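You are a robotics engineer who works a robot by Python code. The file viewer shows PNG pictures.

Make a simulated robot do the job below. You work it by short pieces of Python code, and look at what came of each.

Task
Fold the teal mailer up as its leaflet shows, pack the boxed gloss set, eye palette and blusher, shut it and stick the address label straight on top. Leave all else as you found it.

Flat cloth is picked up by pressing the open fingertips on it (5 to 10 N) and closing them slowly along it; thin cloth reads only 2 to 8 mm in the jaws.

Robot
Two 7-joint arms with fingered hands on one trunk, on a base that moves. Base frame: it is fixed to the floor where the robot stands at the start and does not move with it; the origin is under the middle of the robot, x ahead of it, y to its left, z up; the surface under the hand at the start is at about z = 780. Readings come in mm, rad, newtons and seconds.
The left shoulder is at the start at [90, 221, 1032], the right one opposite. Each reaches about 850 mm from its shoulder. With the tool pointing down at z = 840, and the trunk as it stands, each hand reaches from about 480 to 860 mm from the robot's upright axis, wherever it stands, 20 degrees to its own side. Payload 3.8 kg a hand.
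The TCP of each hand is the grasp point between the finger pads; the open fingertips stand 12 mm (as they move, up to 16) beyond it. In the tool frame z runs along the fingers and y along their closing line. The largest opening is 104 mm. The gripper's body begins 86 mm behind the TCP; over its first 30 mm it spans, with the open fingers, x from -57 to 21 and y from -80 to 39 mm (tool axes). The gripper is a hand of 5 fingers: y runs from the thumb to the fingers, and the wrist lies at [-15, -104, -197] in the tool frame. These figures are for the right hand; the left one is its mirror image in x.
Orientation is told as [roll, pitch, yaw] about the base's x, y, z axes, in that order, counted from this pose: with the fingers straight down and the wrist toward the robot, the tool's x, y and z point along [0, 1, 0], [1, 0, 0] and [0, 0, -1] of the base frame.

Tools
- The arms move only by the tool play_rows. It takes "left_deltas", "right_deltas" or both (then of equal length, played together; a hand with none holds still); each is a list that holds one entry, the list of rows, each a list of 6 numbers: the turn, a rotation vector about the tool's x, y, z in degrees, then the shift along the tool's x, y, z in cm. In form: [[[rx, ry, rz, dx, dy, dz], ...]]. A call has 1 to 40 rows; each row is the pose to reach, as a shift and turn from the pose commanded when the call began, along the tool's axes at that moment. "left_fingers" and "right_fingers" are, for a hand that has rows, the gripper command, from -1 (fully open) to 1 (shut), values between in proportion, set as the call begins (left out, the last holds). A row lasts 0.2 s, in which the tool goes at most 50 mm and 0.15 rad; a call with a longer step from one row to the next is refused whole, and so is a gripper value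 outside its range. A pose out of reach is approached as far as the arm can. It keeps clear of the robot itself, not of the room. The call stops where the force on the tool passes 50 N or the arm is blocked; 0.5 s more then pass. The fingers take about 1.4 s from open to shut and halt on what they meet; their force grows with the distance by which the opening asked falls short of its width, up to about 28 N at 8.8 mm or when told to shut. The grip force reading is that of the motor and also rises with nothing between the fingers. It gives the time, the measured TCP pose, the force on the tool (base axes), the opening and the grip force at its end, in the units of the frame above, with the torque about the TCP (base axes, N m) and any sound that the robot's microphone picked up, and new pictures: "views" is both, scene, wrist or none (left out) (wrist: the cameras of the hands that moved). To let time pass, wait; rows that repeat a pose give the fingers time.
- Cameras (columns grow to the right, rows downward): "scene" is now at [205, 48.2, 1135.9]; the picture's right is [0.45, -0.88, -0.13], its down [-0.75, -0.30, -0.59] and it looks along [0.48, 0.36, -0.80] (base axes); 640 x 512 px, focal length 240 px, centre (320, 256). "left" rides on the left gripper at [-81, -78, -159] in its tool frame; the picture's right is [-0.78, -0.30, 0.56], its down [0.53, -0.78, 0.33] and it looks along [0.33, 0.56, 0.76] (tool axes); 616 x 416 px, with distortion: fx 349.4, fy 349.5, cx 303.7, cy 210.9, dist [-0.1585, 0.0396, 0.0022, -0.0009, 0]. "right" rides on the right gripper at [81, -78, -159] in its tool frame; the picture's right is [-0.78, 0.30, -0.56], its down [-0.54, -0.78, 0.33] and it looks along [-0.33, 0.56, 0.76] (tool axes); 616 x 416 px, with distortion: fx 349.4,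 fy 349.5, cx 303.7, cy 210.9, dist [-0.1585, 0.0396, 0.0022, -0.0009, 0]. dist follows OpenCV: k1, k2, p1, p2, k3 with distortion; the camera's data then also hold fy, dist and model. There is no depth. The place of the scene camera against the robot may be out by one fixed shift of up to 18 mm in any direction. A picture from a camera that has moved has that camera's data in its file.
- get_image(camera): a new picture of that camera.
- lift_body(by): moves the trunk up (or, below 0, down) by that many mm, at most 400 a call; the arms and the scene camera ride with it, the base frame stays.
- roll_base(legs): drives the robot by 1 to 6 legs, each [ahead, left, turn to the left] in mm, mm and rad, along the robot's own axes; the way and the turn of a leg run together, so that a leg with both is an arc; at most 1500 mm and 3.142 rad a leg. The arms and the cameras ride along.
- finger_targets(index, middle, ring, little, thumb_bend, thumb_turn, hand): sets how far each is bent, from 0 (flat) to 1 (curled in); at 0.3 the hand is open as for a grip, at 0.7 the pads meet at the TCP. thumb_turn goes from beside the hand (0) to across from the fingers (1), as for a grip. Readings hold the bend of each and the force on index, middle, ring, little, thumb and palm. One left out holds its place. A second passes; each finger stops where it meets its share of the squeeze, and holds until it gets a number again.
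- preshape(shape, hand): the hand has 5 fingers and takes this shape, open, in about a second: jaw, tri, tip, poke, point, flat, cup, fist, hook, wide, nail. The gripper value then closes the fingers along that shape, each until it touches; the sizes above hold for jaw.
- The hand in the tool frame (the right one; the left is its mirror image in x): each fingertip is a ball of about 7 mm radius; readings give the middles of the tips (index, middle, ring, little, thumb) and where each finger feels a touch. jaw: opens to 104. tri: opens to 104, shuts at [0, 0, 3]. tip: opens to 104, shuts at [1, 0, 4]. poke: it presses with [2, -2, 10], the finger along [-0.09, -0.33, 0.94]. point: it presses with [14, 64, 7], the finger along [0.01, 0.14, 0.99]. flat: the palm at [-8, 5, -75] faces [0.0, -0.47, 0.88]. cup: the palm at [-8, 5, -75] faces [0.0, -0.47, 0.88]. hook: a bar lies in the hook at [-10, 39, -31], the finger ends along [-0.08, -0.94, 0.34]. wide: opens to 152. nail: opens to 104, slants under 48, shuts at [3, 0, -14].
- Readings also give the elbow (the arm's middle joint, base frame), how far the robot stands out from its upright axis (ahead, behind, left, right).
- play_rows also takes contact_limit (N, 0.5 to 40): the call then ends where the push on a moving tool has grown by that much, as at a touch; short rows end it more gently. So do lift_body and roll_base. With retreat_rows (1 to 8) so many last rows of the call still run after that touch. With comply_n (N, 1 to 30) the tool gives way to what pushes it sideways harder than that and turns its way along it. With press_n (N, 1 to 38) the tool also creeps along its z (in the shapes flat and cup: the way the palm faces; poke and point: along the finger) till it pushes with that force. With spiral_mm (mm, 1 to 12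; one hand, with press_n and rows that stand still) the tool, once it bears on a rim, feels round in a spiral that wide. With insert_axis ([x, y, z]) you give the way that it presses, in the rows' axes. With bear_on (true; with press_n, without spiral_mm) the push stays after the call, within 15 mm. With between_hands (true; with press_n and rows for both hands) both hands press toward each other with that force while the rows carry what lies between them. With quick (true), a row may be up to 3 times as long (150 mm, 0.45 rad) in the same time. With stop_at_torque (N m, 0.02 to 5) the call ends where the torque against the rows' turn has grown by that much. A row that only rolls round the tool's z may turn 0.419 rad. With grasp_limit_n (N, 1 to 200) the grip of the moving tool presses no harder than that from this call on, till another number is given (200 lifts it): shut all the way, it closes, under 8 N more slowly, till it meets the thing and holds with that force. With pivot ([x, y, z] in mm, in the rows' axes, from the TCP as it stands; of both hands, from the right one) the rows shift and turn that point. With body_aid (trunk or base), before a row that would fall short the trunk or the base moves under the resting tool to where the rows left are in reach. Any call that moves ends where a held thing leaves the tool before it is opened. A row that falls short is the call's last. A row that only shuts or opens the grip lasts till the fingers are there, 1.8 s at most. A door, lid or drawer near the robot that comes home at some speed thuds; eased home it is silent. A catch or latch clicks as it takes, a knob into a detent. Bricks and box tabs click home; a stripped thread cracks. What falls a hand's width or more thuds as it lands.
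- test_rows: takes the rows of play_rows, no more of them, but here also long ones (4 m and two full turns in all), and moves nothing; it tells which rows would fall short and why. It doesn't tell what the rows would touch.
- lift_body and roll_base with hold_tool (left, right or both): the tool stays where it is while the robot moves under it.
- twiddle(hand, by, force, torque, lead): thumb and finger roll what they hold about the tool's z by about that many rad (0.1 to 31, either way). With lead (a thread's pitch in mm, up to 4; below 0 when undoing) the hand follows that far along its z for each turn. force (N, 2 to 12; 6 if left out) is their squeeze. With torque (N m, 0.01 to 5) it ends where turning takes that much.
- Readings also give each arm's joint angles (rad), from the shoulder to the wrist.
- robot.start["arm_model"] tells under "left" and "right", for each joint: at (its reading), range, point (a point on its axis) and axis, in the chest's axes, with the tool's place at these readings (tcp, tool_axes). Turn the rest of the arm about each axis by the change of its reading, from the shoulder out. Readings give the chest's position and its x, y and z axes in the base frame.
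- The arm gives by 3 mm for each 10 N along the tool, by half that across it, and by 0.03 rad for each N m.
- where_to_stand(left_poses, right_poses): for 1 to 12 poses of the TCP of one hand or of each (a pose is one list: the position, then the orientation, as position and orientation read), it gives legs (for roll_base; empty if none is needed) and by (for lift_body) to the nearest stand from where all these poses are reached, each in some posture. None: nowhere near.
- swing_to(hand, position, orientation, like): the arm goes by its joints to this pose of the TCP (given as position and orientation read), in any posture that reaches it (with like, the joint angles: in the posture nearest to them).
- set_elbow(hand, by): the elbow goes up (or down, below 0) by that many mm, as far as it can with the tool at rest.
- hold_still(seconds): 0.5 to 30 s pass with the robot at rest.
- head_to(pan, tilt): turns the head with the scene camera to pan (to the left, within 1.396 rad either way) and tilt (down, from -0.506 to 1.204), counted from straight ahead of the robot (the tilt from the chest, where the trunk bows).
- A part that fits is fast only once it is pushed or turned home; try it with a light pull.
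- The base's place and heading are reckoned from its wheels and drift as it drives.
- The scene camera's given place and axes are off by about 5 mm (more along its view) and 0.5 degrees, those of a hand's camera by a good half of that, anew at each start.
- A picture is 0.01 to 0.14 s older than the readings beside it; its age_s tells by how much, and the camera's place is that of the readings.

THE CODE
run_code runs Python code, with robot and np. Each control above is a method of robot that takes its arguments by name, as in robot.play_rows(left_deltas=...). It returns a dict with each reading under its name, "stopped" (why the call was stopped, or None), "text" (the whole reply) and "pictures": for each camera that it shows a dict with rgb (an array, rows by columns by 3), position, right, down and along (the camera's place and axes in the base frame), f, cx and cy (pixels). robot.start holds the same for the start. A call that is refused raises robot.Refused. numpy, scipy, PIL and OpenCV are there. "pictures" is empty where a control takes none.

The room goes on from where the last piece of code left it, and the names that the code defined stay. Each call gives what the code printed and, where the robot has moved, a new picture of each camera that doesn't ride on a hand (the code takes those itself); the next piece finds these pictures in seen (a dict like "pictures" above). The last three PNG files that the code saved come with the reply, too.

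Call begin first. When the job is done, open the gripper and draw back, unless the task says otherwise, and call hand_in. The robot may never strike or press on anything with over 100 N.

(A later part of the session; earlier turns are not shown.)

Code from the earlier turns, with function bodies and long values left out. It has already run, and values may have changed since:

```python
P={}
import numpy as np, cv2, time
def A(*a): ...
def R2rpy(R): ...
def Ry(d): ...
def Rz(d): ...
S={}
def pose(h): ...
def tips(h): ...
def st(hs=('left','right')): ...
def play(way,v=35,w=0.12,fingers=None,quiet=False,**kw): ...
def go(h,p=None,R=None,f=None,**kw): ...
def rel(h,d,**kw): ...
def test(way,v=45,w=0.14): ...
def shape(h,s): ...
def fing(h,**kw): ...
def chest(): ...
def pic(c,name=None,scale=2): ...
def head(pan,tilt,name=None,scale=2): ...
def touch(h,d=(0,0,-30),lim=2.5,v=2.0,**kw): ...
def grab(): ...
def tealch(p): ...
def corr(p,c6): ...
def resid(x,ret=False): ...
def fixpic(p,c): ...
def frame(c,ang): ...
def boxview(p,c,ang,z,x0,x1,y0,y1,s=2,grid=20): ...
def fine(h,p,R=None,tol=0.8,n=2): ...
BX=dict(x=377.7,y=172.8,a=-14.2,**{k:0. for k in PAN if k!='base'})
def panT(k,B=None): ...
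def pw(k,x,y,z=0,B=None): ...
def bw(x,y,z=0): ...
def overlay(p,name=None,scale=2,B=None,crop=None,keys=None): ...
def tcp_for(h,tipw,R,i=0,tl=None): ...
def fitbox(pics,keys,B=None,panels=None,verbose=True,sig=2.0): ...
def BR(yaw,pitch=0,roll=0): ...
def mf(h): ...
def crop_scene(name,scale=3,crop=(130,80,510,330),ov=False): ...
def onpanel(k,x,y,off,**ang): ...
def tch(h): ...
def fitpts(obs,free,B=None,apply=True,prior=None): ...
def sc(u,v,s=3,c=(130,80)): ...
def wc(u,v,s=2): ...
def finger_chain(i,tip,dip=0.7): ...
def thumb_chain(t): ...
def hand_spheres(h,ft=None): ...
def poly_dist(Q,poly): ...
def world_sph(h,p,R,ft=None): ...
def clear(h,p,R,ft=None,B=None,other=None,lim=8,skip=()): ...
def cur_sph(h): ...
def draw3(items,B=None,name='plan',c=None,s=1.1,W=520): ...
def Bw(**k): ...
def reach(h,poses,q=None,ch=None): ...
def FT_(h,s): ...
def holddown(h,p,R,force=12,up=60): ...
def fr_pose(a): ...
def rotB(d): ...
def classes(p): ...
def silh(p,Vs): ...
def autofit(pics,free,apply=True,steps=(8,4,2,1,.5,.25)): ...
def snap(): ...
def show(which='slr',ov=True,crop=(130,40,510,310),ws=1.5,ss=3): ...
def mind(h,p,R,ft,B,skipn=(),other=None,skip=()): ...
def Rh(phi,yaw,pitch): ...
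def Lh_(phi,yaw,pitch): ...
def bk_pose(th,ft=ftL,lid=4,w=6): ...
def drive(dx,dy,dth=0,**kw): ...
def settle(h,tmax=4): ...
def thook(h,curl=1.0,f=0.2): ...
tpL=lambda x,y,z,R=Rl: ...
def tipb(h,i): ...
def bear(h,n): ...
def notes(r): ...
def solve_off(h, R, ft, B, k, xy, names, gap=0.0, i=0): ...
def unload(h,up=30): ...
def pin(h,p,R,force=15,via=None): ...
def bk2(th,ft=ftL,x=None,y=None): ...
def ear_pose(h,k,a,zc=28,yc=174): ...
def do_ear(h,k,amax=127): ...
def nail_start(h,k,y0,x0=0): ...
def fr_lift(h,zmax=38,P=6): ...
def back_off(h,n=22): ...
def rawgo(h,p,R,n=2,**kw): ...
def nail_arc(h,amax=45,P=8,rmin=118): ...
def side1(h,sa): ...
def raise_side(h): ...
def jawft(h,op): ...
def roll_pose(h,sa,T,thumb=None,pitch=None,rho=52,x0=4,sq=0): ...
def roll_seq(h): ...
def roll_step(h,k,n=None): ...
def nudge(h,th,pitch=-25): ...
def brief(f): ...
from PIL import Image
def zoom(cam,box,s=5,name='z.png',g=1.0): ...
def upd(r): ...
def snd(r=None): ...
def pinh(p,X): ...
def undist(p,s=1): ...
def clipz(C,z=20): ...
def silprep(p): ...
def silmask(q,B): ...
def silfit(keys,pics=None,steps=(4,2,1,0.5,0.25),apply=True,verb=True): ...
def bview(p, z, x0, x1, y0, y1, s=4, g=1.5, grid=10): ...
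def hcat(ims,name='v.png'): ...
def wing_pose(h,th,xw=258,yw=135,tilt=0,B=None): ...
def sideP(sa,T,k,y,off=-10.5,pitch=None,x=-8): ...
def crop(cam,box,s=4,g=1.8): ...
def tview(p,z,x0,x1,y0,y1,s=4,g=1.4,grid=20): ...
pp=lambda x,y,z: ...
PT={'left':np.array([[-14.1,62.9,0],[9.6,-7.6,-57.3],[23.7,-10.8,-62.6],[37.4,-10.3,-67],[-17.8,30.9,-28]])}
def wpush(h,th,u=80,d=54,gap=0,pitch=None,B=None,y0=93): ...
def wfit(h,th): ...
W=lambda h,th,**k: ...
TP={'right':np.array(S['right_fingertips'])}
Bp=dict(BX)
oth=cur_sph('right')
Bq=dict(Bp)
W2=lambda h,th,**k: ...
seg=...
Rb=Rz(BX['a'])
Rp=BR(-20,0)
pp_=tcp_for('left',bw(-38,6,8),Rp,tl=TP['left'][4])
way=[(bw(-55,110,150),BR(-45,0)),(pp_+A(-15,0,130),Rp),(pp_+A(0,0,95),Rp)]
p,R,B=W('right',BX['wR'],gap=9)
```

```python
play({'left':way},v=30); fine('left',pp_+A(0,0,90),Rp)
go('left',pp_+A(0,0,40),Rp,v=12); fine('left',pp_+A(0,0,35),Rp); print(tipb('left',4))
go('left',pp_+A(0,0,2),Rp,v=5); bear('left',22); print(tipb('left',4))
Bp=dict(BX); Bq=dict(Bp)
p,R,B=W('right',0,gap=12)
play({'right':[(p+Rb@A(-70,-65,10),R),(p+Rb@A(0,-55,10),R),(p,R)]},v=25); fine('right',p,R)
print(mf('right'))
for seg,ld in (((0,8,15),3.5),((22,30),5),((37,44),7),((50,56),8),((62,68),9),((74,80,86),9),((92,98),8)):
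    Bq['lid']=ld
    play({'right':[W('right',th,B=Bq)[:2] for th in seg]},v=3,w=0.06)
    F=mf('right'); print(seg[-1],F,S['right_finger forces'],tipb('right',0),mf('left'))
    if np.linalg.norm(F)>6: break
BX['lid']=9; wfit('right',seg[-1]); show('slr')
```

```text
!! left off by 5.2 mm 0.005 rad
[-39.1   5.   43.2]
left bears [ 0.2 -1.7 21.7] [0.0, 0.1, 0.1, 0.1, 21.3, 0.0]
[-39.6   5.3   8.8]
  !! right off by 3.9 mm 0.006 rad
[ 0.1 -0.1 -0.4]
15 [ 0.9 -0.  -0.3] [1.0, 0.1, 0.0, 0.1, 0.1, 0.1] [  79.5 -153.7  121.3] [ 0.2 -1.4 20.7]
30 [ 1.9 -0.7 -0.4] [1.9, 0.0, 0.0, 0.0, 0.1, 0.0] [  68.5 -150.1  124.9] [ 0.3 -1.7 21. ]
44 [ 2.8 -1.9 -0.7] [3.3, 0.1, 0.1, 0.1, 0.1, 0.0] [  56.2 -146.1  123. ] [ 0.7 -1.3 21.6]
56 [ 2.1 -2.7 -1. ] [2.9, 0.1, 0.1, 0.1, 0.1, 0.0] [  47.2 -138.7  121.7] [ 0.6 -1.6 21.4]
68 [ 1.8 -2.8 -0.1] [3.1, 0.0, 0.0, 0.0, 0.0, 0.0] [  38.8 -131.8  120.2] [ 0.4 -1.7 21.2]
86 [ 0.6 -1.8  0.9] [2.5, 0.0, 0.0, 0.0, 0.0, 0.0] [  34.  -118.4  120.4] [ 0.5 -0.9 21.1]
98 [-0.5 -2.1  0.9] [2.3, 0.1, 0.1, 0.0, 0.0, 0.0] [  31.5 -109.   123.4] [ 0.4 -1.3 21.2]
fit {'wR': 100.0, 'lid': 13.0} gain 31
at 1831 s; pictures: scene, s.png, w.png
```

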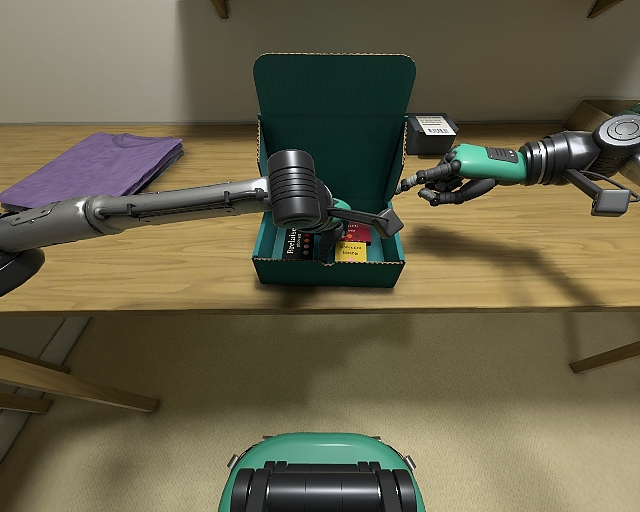

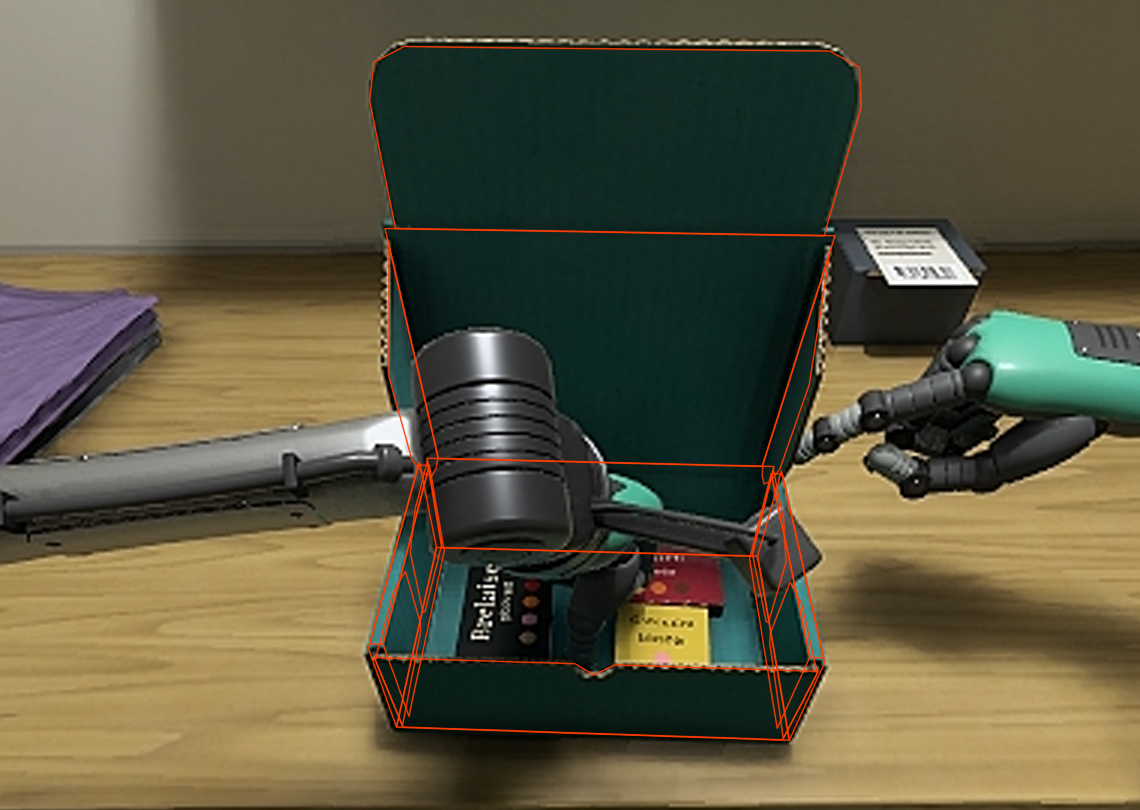

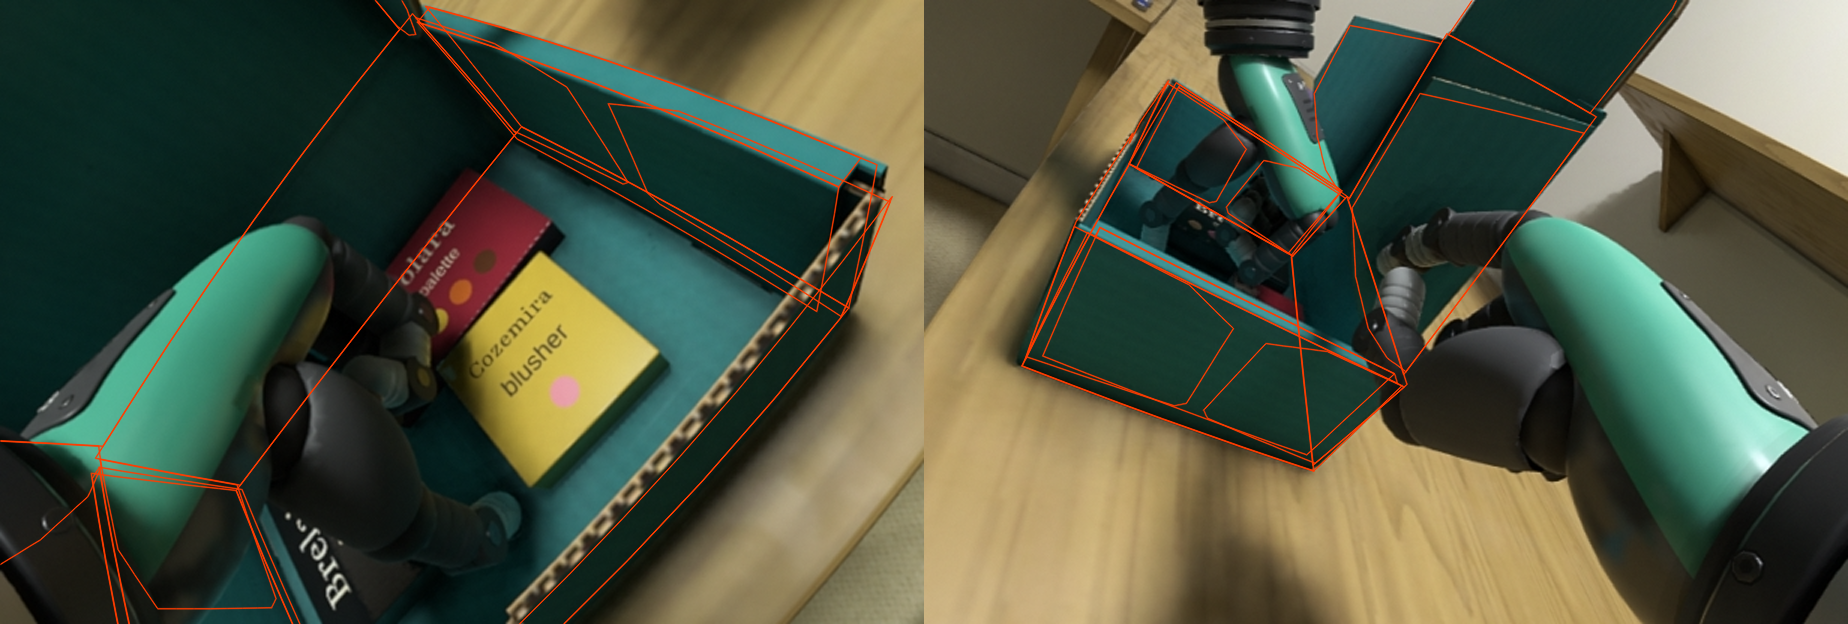

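```python
for seg,ld in (((104,),11),((110,),9),((115,),7),((118,),6)):
    Bq['lid']=ld
    play({'right':[W2('right',th,B=Bq)[:2] for th in seg]},v=3,w=0.06)
    F=mf('right'); print(seg[-1],F,S['right_finger forces'],tipb('right',0),mf('left'))
Bq['lid']=7
play({'right':[W2('right',th,B=Bq,gap=g)[:2] for th,g in ((110,1),(100,2),(90,3),(80,5),(74,12))]},v=4,w=0.06)
rel('right',Rb@A(-5,-35,15),v=15)
unload('left',30)
play({'left':[(pp_+A(-15,0,130),Rp),(bw(-60,110,150),BR(-45,0)),(bw(-50,220,160),BR(-60,0))]},v=30)
BX['lid']=6; wfit('right',86); silfit(['x','y','a'],[P['s']],steps=(1,0.5)); show('slr')
```

```text
104 [ 0.6 -2.4 -0.3] [2.0, 0.1, 0.0, 0.0, 0.1, 0.0] [  28.9 -104.7  122.5] [ 0.2 -1.  21.1]
110 [ 0.  -1.7 -0.7] [1.7, 0.1, 0.0, 0.1, 0.0, 0.0] [ 29.  -99.  126.9] [ 0.5 -1.  20.8]
115 [-1.2 -1.7  0.9] [1.6, 0.0, 0.1, 0.0, 0.1, 0.0] [ 35.8 -94.3 125.3] [ 0.4 -0.9 20.9]
118 [-0.4 -1.7  0.5] [1.6, 0.0, 0.1, 0.0, 0.0, 0.0] [ 35.5 -95.3 126.8] [ 0.8 -1.2 21.4]
  !! left off by 7.4 mm 0.007 rad
  !! left off by 4.8 mm 0.003 rad
fit {'wR': 89.0, 'lid': 6.0} gain 0
silfit {'x': 359.5, 'y': 147, 'a': -2.3} gain 11
at 1848 s; pictures: scene, s.png, w.png
```

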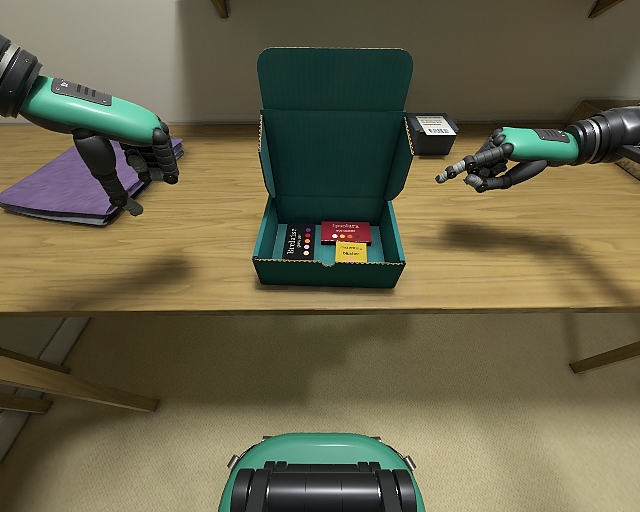

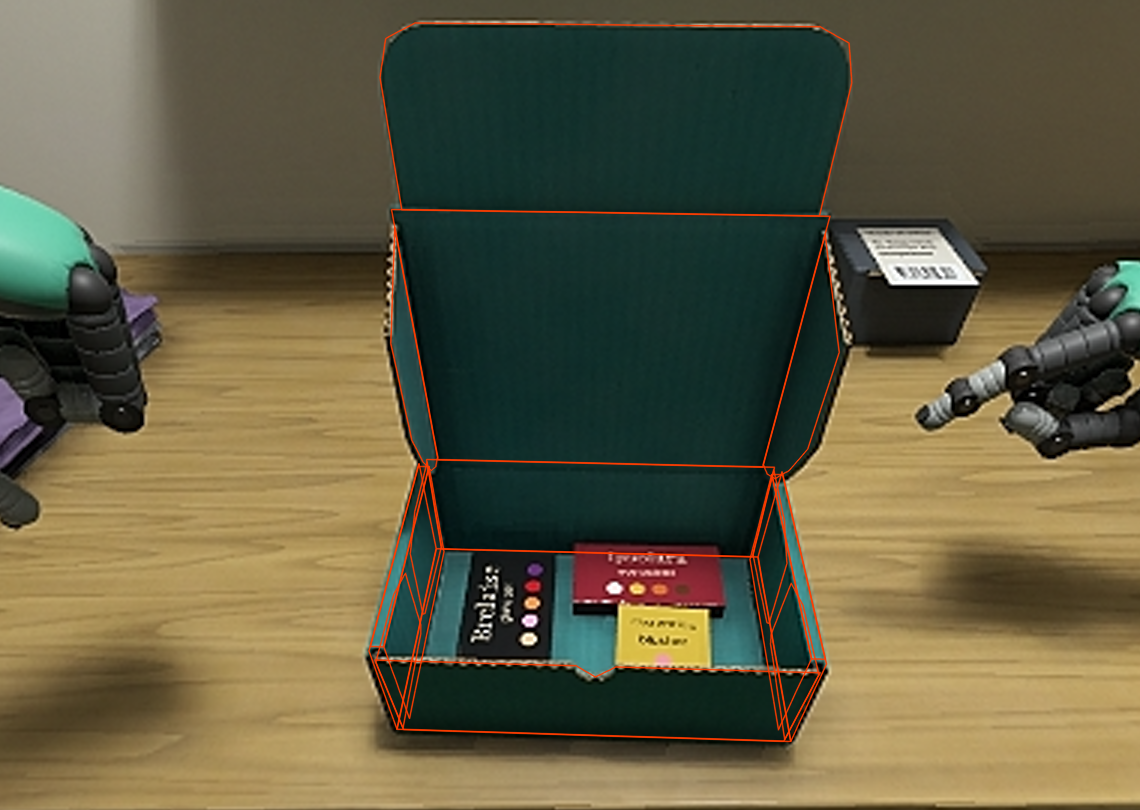

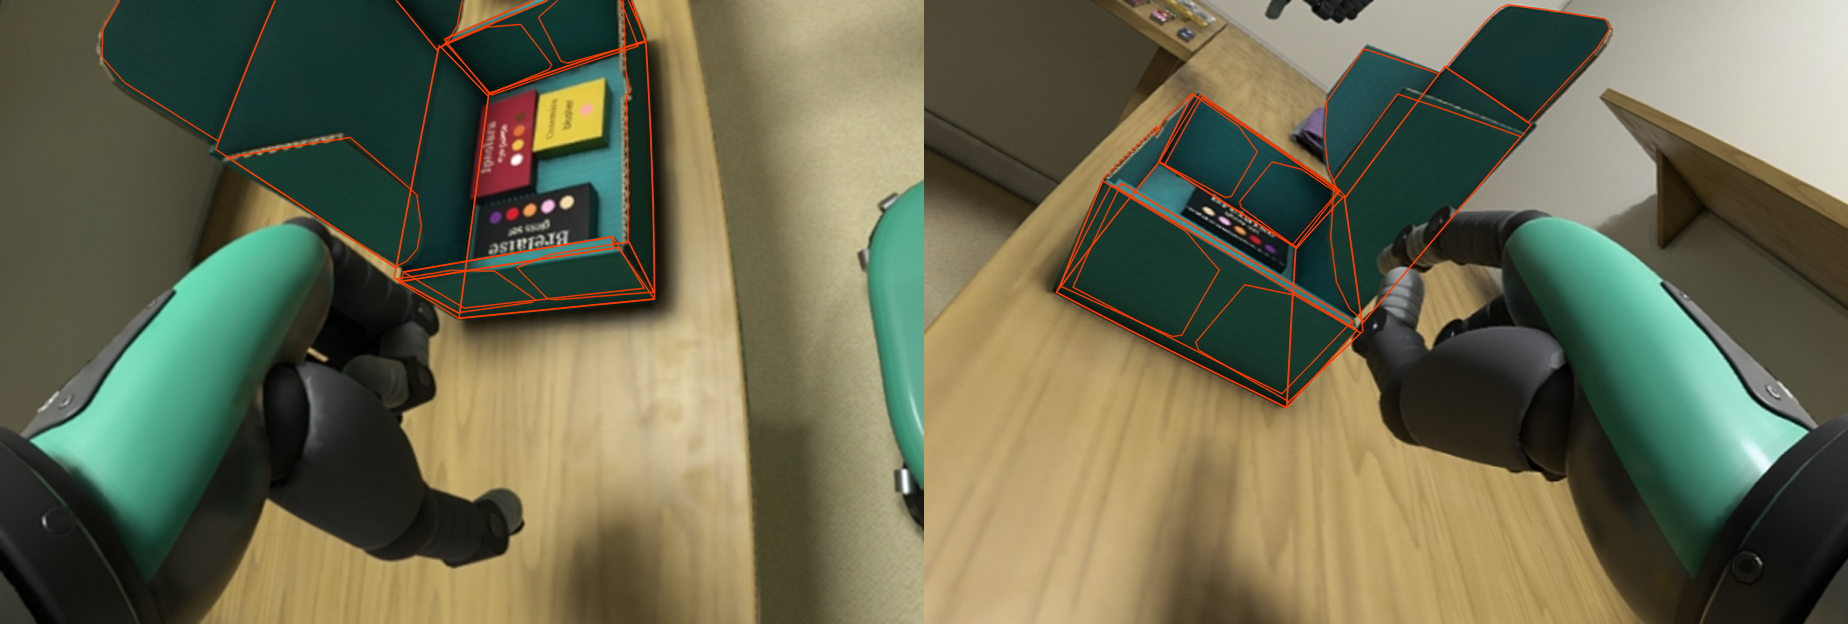

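```python
BX['wR']=87
def flap_pose(phi,lid,lead=0,r=54,y=-10,B=None):
    B=dict(B or BX); B.update(flap=phi,lid=lid)
    psi=B['back']+lid+phi-90   # flap's lean forward from upright
    return pw('flap',302+r,y,-1.3,B),BR(0,-(psi+lead)),B
def wedge(alpha,phi,u=112,r=46,y=-10,tg=0,fg=0,B=None):
    # alpha: lid's angle above horizontal
    B=dict(B or BX); B.update(lid=180-alpha-B['back'],flap=phi)
    Pf=pw('lid',152+u,y,-(10.2+fg),B); Pt=pw('flap',302+r,y,-(10.2+tg),B)
    v=Rz(BX['a']).T@(Pf-Pt); op=np.linalg.norm(v)-14.5
    R=BR(0,-np.degrees(np.arctan2(v[2],v[0]))); ft=jawft('right',min(op,104))
    tl=np.array([0,(ft[0][1]+ft[1][1])/2,(ft[0][2]+ft[1][2])/2])
    return Pf-R@tl,R,op,B,ft
seqF=[(0,6,0),(10,6,15),(25,5,15),(45,4,8),(65,3,-2),(85,3,-12),(103,3,-20)]
for a in seqF:
    p,R,B=flap_pose(*a); print(a,p.round(0),np.degrees(R2rpy(R)).round(0),clear('right',p,R,ft=jawft('right',3),B=B,lim=20,skip=('flap',)))
seqC=[(88,75),(70,75),(55,80),(40,95),(30,103),(24,103),(20,103)]
for a in seqC:
    p,R,op,B,ft=wedge(*a); print(a,p.round(0),np.degrees(R2rpy(R)).round(0),round(op),clear('right',p,R,ft=ft,B=B,lim=12),'tip',(Rz(BX['a']).T@(pw('flap',371,0,-2.6,B)-bw(0,0,0))).round(0))
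p0=pose('right')
for dx in (0,60,120,170):
    o=A(dx,0,0)
    pre=[(A(330,-80,1000)+o,BR(30,0)),(flap_pose(0,6)[0]+A(0,0,50)+o,flap_pose(0,6)[1])]
    t1=test({'right':pre+[(flap_pose(*a)[0]+o,flap_pose(*a)[1]) for a in seqF]}).split('\n')[0][:150]
    t2=test({'right':pre+[(wedge(*a)[0]+o,wedge(*a)[1]) for a in seqC]}).split('\n')[0][:150]
    print(dx,t1,'|',t2)
```

```text
(0, 6, 0) [ 435.  134. 1062.] [-0. -2. -2.] 
(10, 6, 15) [ 426.  134. 1061.] [  0. -27.  -2.] 
(25, 5, 15) [ 416.  135. 1057.] [ -0. -41.  -2.] 
(45, 4, 8) [ 404.  135. 1048.] [  0. -53.  -2.] 
(65, 3, -2) [ 396.  136. 1033.] [ -0. -62.  -2.] 
(85, 3, -12) [ 390.  136. 1015.] [  0. -72.  -2.] 
(103, 3, -20) [391. 136. 998.] [  0. -82.  -2.] 
(88, 75) [ 423.  134. 1002.] [-0. 47. -2.] 65 mid3/lid:0 idx3/lid:1 th3/flap:2 ring3/lid:4 tip [ 10.   0. 243.]
(70, 75) [380. 136. 990.] [ 0. 29. -2.] 65 mid3/lid:0 idx3/lid:1 th3/flap:2 ring3/lid:4 tip [-38.   0. 212.]
(55, 80) [348. 137. 967.] [ 0. 11. -2.] 63 mid3/lid:0 idx3/lid:1 th3/flap:2 ring3/lid:4 tip [-67.   0. 171.]
(40, 95) [326. 138. 934.] [  0. -12.  -2.] 58 mid3/lid:0 idx3/lid:1 th3/flap:2 ring3/lid:3 lit3/lid:12 tip [-74.  -0. 116.]
(30, 103) [317. 139. 911.] [  0. -27.  -2.] 54 mid3/lid:0 idx3/lid:1 th3/flap:2 ring3/lid:3 lit3/lid:11 tip [-70.   0.  85.]
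(24, 103) [312. 139. 898.] [  0. -33.  -2.] 54 mid3/lid:0 idx3/lid:1 th3/flap:2 ring3/lid:3 lit3/lid:11 tip [-71.  -0.  69.]
(20, 103) [310. 139. 889.] [  0. -37.  -2.] 54 mid3/lid:0 idx3/lid:1 th3/flap:2 ring3/lid:3 th3/front:3 lit3/lid:11 th2/front:12 tip [-70.   0.  58.]
0 every row is in reach | every row is in reach
60 every row is in reach | right hand would fall short: row 3, 4 (row 3: the arm is stretched; short by 37.0 mm and 0.314 rad; another posture of the arm reaches the last pose; 
120 every row is in reach | right hand would fall short: row 3, 4 (row 3: the arm is stretched; short by 85.0 mm and 0.733 rad; another posture of the arm reaches the last pose; 
170 right hand would fall short: row 2 (row 2: the arm is stretched; short by 23.0 mm and 0.035 rad; another posture of the arm reaches the last pose; wit | right hand would fall short: row 2, 3, 4, 5 (row 2: the arm is stretched; short by 23.0 mm and 0.035 rad; another posture of the arm reaches the last
at 1848 s; pictures: scene
```

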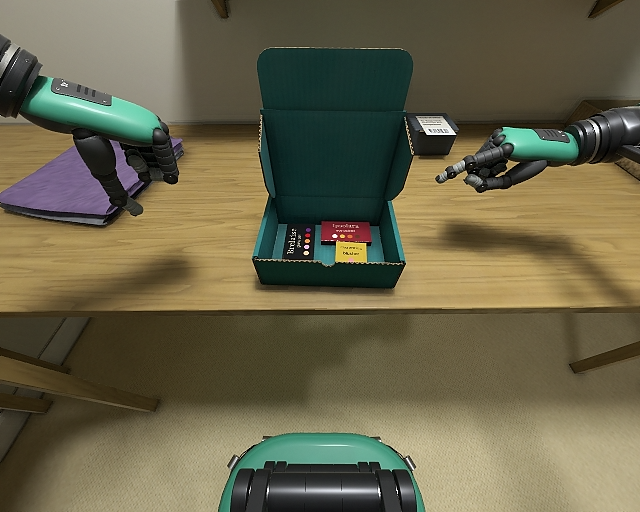

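```python
Rb=Rz(BX['a'])
shape('left','point'); settle('left')
def stop_pose(gap,y=88,z=52):
    R=BR(-90,-35); return tcp_for('left',pw('back',77+z,y,-(10.2+gap)),R,tl=PT['left'][0]),R
p,R=stop_pose(6)
print(clear('left',p,R,ft=PT['left'],lim=25))
wayL=[(bw(0,260,130),BR(-80,-20)),(p+Rb@A(6,75,35),R),(p+Rb@A(4,40,0),R),(p,R)]
print(test({'left':wayL}).split('\n')[0])
play({'left':wayL},v=25); fine('left',p,R); print(mf('left'),tipb('left',0))
play({'right':[(bw(-20,-230,200),BR(60,-10))]},v=30)
shape('right','jaw'); go('right',f=1-44/52); settle('right')
p,R,B=flap_pose(BX['flap'],BX['lid'])
play({'right':[(bw(-10,-170,300),BR(30,0)),(p+A(-10,-50,55),R),(p+A(0,0,50),R)]},v=30); fine('right',p+A(0,0,50),R)
snap(); autofit([P['s'],P['wl'],P['wr']],['lid','flap'],steps=(1,0.5)); show('slr'); st()
```

```text
idx2/back:6 idx3/back:7 idx1/back:8 idx2/lid:8 idx2/beL:8 idx1/beL:9 idx2/wL:9 idx3/lid:11 idx1/lid:11
every row is in reach
  !! left off by 3.5 mm 0.006 rad
[ 0.1 -0.5  0.1] [96.6 88.4 50.1]
fit {'lid': 6.0, 'flap': -4.0} gain 192
L p [476.  282.  796.7] rpy [ -0.2 -35.  -92.2] F [ 0.6 -0.6 -0.8] op 95.9 ff [0.0, 0.1, 0.0, 0.1, 0.1, 0.1] q [1.35, 0.65, -1.04, 1.0, 2.39, -1.35, -1.55] elb [177.2 534.6 929.1]
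R p [ 436.7  134.3 1111.7] rpy [-0.3  1.1 -2.5] F [ 0.4 -1.   0.7] op 43.5 ff [0.1, 0.1, 0.0, 0.1, 0.1, 0.0] q [2.2, 0.32, -1.19, 1.41, 1.24, -1.82, 1.02] elb [ 209.1 -131.2 1139.8]
at 1866 s; pictures: scene, s.png, w.png
```

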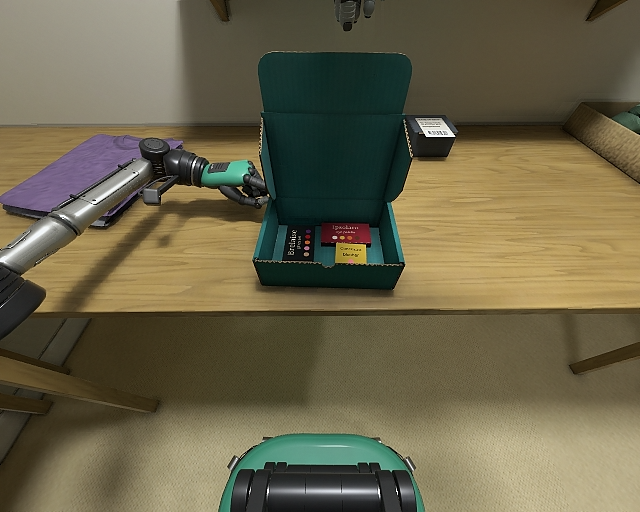

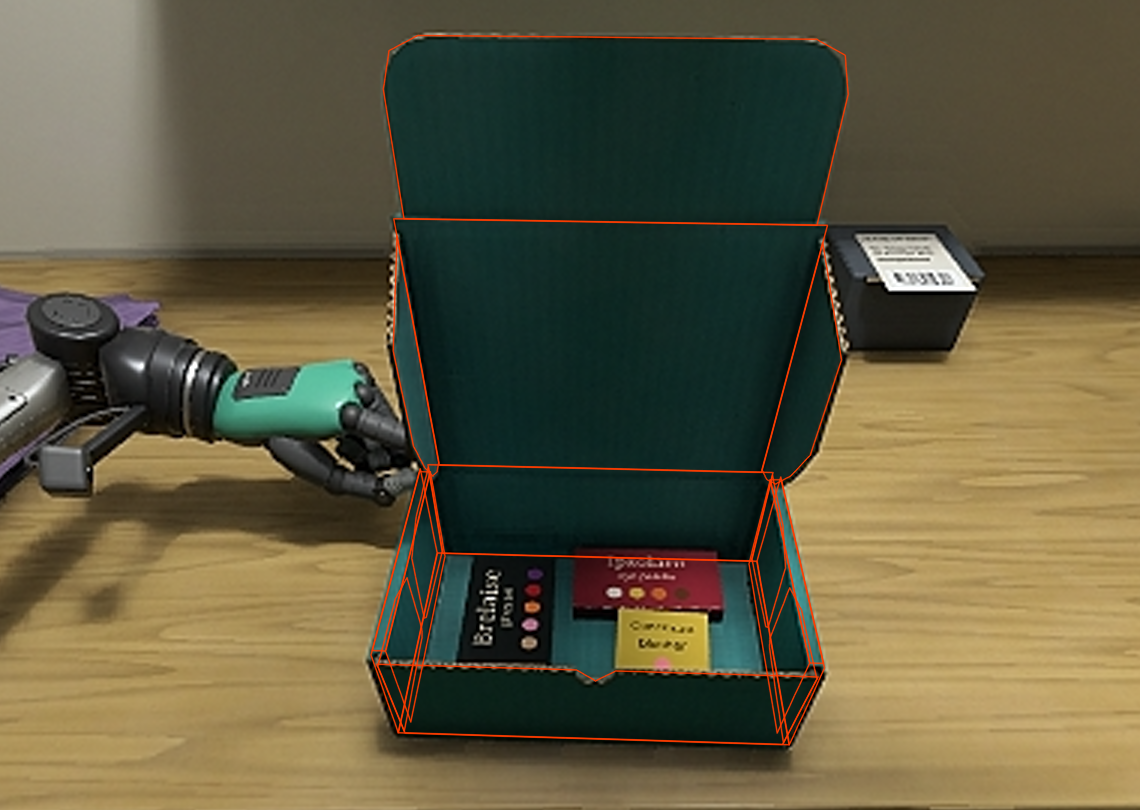

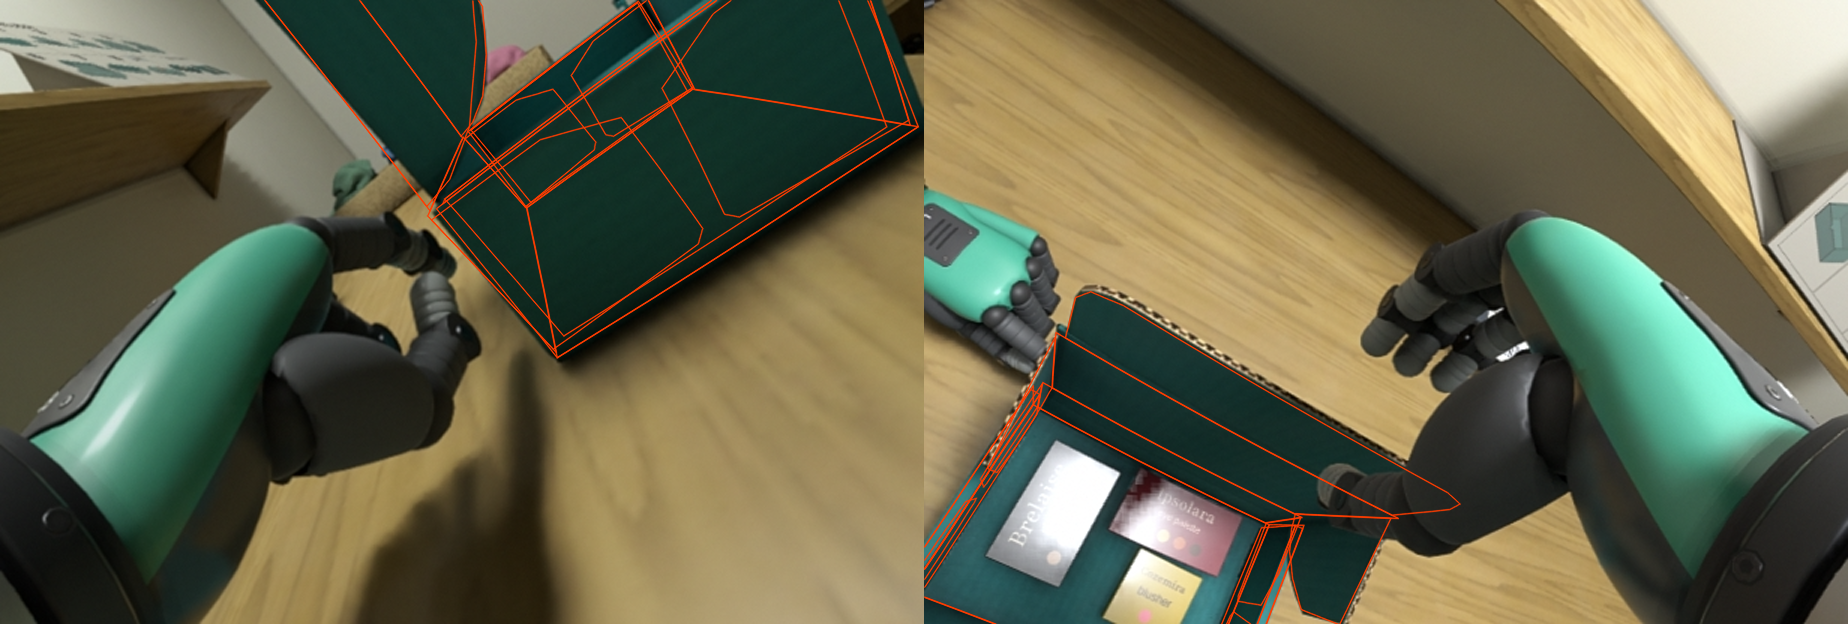

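```python
p,R,B=flap_pose(-4,6)
go('right',p,R,v=12); fine('right',p,R); print(mf('right'),S['right_finger forces'])
go('right',f=1-14/52); settle('right'); go('right',f=1); settle('right'); print(S['right_opening'],S['right_finger forces'],mf('right'))
for seg in (((-2,6,8),(2,6,14)),((8,6,16),(15,6,16)),((23,6,15),(32,5,12)),((40,5,9),(48,5,6))):
    play({'right':[flap_pose(*a)[:2] for a in seg]},v=3,w=0.05)
    F=mf('right'); print(seg[-1],F,S['right_ft_torque'],S['right_opening'],S['right_finger forces'],mf('left'))
    if np.linalg.norm(F)>14: break
BX.update(flap=seg[-1][0],lid=seg[-1][1]); snap(); autofit([P['s'],P['wl'],P['wr']],['lid','flap'],steps=(4,2,1,0.5)); show('slr')
```

```text
[ 0.2 -0.3 -0.1] [0.0, 0.0, 0.0, 0.0, 0.2, 0.0]
0.1 [16.4, 5.2, 3.0, 0.8, 25.5, 0.0] [ 0.3 -0.2  0.3]
(2, 6, 14) [-1.2 -0.5 -1.4] [-0.1  0.1  0.1] 0.1 [16.4, 4.6, 4.1, 3.2, 29.5, 0.1] [ 1.   0.8 -0.1]
(15, 6, 16) [-1.4  1.1 -0.6] [-0.2  0.3  0.2] 0.1 [17.8, 4.6, 3.8, 5.2, 32.6, 0.0] [1.9 0.1 0.9]
(32, 5, 12) [-1.   2.6  6.5] [-0.4  0.3  0.1] 0.1 [17.1, 5.1, 4.4, 6.5, 32.2, 0.0] [ 1.3  0.2 -0.5]
(48, 5, 6) [-1.2  3.1  6.9] [-0.3  0.1  0.1] 0.1 [14.7, 5.6, 3.2, 5.7, 25.7, 0.1] [0.8 0.1 0.2]
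fit {'lid': -2.0, 'flap': 50.5} gain 2648
at 1885 s; pictures: scene, s.png, w.png
```

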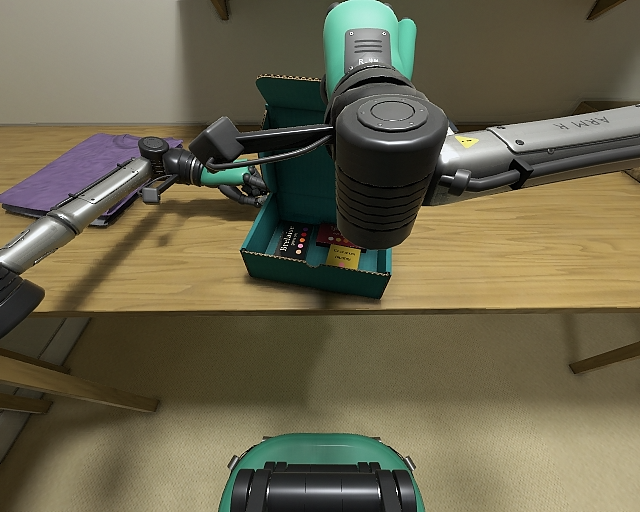

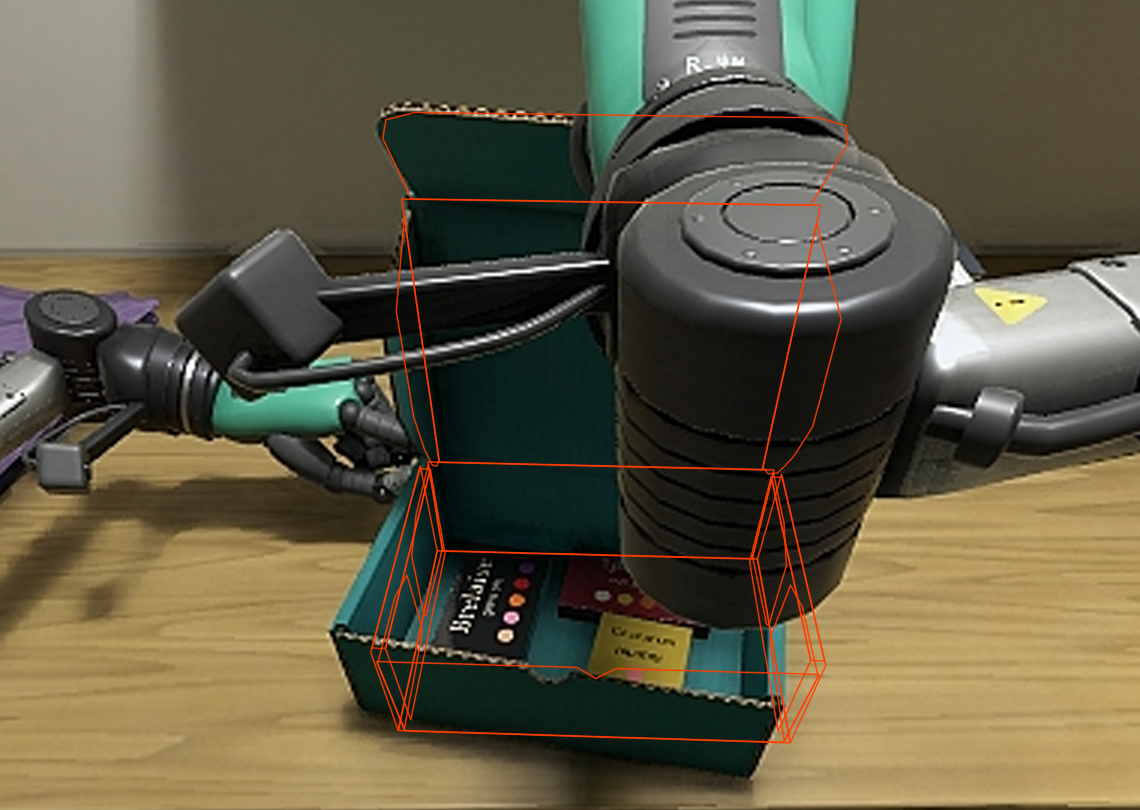

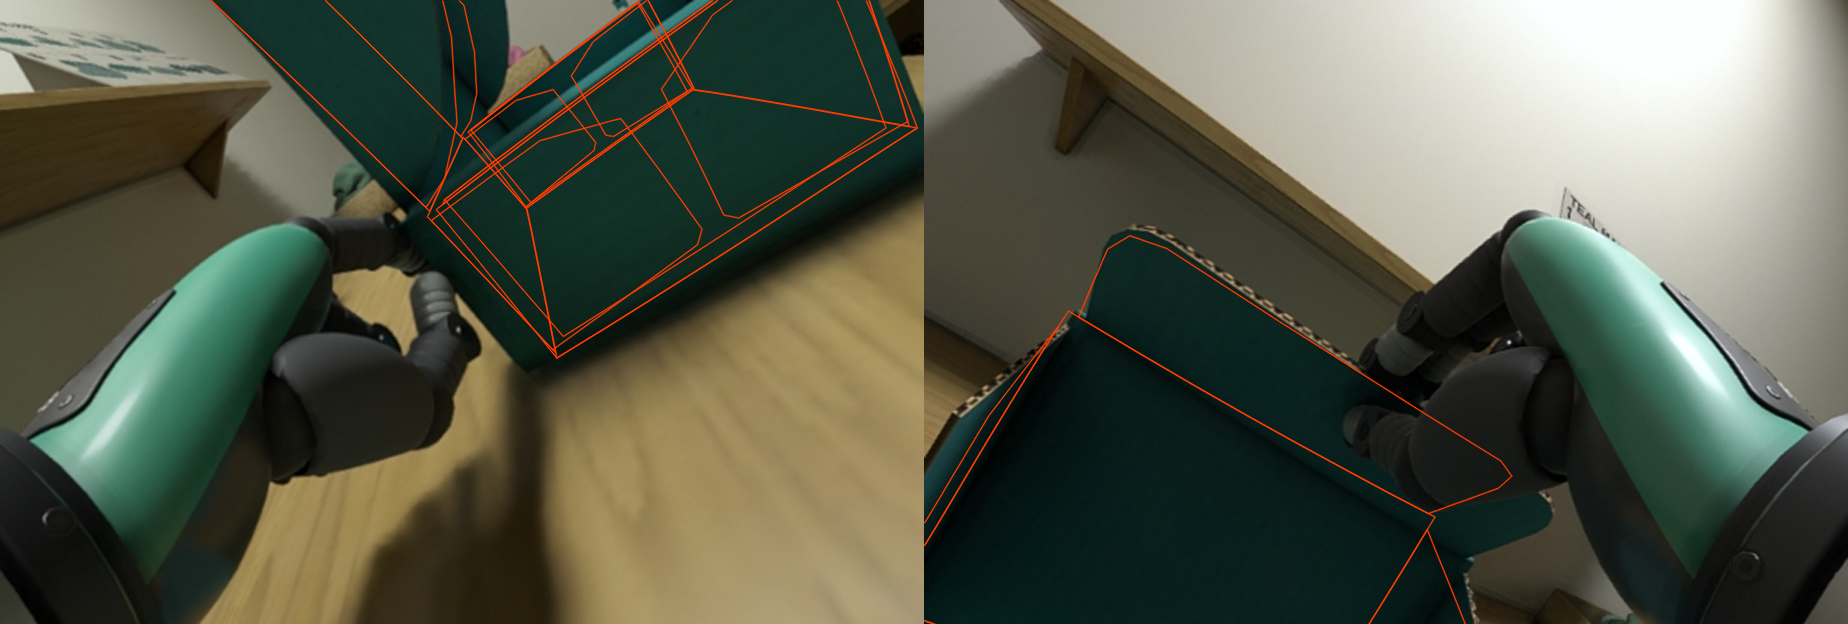

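```python
BX.update(a=-14,x=358,y=163,lid=4,flap=48)
silfit(['x','y','a'],[P['s'],P['wl']],steps=(4,2,1,0.5))
silfit(['lid','flap'],[P['s'],P['wl'],P['wr']],steps=(4,2,1,0.5))
silfit(['x','y','a','lid','flap'],[P['s'],P['wl'],P['wr']],steps=(1,0.5))
show('slr'); print(np.round(S['right_fingertips'],1)); print(tch('right'))
Rk,t=panT('flap'); print([(Rk.T@(tips('right')[i]-t)).round(1) for i in range(5)])
```

```text
silfit {'x': 355, 'y': 159, 'a': -11.6} gain 3560
silfit {'lid': 5, 'flap': 43.5} gain 1817
silfit {'x': 355, 'y': 157, 'a': -12.4, 'lid': 5, 'flap': 43.5} gain 1018
[[  6.    4.9   5.4]
 [ -9.8   4.    4.1]
 [-28.4   3.3   0.2]
 [-43.2   2.4 -12.4]
 [  0.3  -7.3   1.7]]
[[5.7, 0.5, 4.3], [-9.3, -0.2, 3.2], [-26.9, -2.4, -0.4], [-42.9, -1.1, -13.3], [-0.6, -2.3, 2.9]]
[array([349.5,  -1.8,  -8.6]), array([348.7, -17.7,  -9.5]), array([350.1, -36.6, -10.4]), array([360.3, -53.1,  -9. ]), array([349.9,  -9.2,   3.2])]
at 1885 s; pictures: s.png, w.png
```

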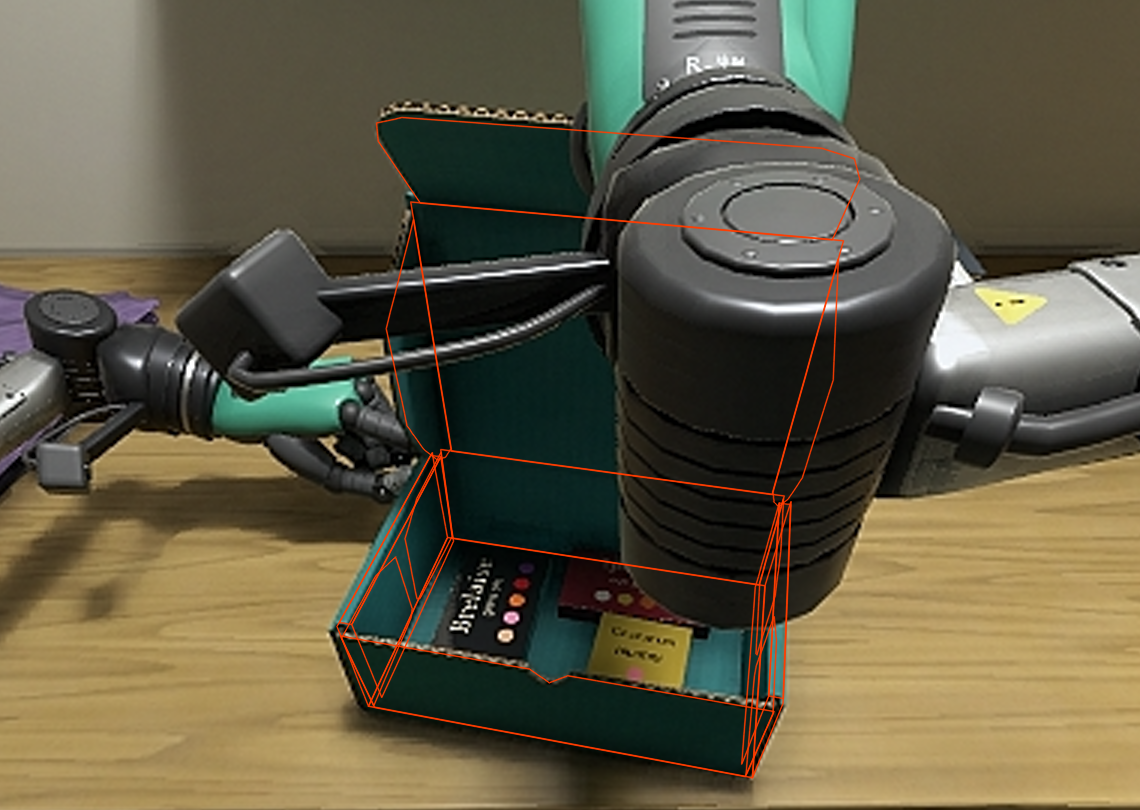

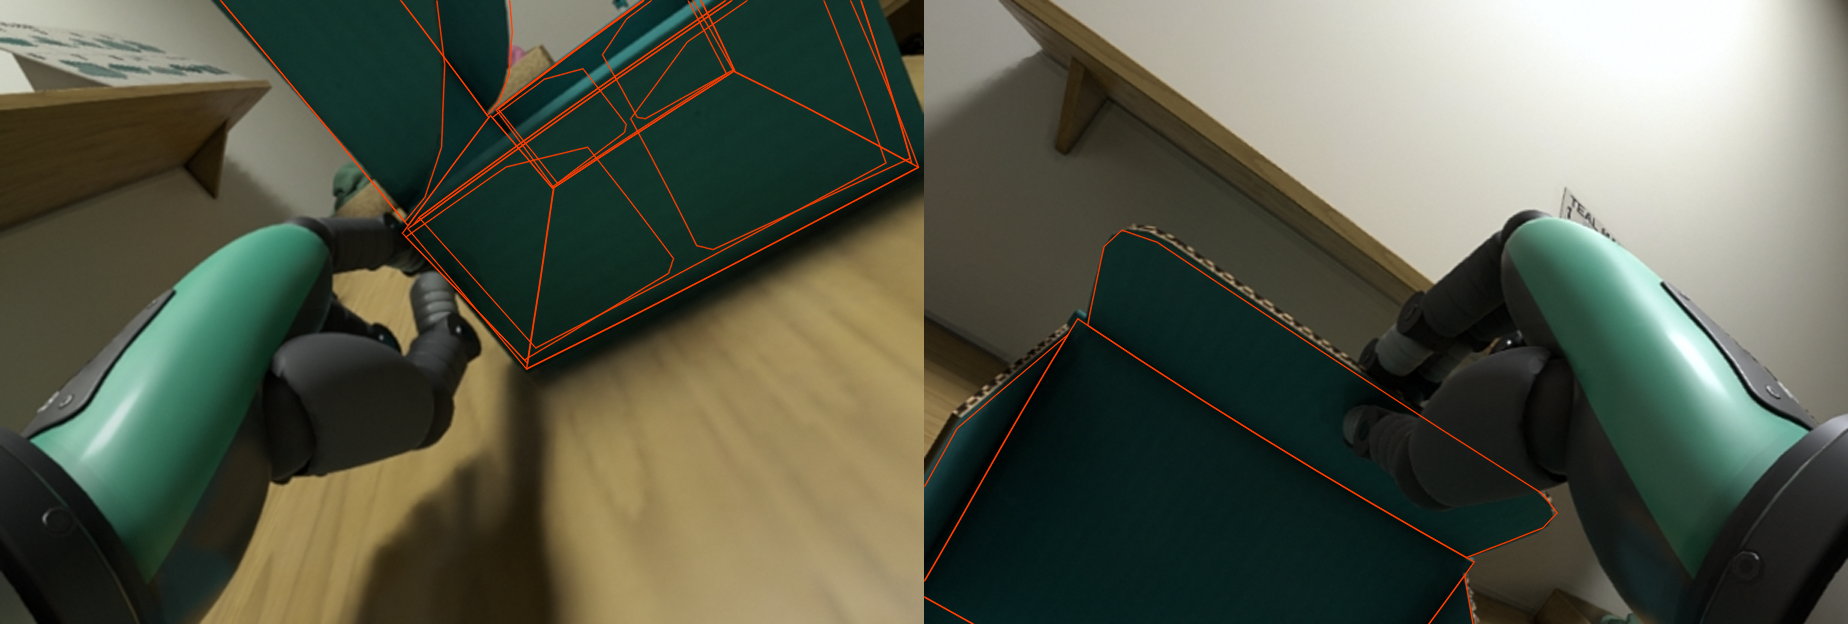

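```python
print(S['right_bend'])
fing('right',ring=0.5,little=0.5); settle('right')
print(S['right_finger forces'],mf('right'),S['right_ft_torque'],mf('left'))
snap(); silfit(['x','y','a','lid','flap'],[P['s'],P['wl'],P['wr']],steps=(1,0.5))
Rk,t=panT('flap'); pm,Rm=pose('right')
gl=Rk.T@(pm-t); Rrel=Rk.T@Rm; print(gl.round(1),Rrel.round(2))
B0=dict(BX)
def fp2(phi,lid,lag,dz=0):
    B=dict(B0); B.update(flap=phi,lid=lid); Rk,t=panT('flap',B)
    return Rk@gl+t+A(0,0,dz), Rz(B0['a'])@Ry(lag)@Rz(-B0['a'])@Rk@Rrel
phi0=BX['flap']; l0=BX['lid']
for seg in (((phi0+6,l0,4,-2),(phi0+13,l0,8,-2)),((66,l0-1,12,-2),(75,l0-1,16,-2))):
    play({'right':[fp2(*a) for a in seg]},v=3,w=0.05)
    F=mf('right'); print(seg[-1],F,S['right_ft_torque'],S['right_opening'],S['right_finger forces'],mf('left'))
    if np.linalg.norm(F)>14: break
BX.update(flap=seg[-1][0],lid=seg[-1][1]); snap()
silfit(['x','y','a','lid','flap'],[P['s'],P['wl'],P['wr']],steps=(2,1,0.5)); show('slr')
```

```text
[0.7, 0.71, 0.71, 0.71, 0.69, 1.0]
[18.0, 6.3, 0.0, 0.1, 22.2, 0.1] [-0.8  0.7  4.2] [ 0.   0.  -0.1] [ 0.3  0.1 -0.1]
silfit {'x': 355, 'y': 154.5, 'a': -10.0, 'lid': 5, 'flap': 43.0} gain 3291
[352.1 -10.7  -2.6] [[ 0.1  0.2 -1. ]
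 [ 1.   0.1  0.1]
 [ 0.1 -1.  -0.2]]
(56.0, 5, 8, -2) [-1.4  0.7  7.1] [ 0.1 -0.  -0.1] 0.1 [18.1, 7.9, 0.1, 0.0, 21.3, 0.0] [0.  0.1 0.2]
(75, 4, 16, -2) [-1.2  0.1  7. ] [ 0.  -0.1 -0.1] 0.1 [18.1, 8.0, 0.0, 0.0, 20.5, 0.1] [0.6 0.5 0.1]
silfit {'x': 354, 'y': 154.5, 'a': -10.0, 'lid': 2, 'flap': 75} gain 390
at 1893 s; pictures: scene, s.png, w.png
```

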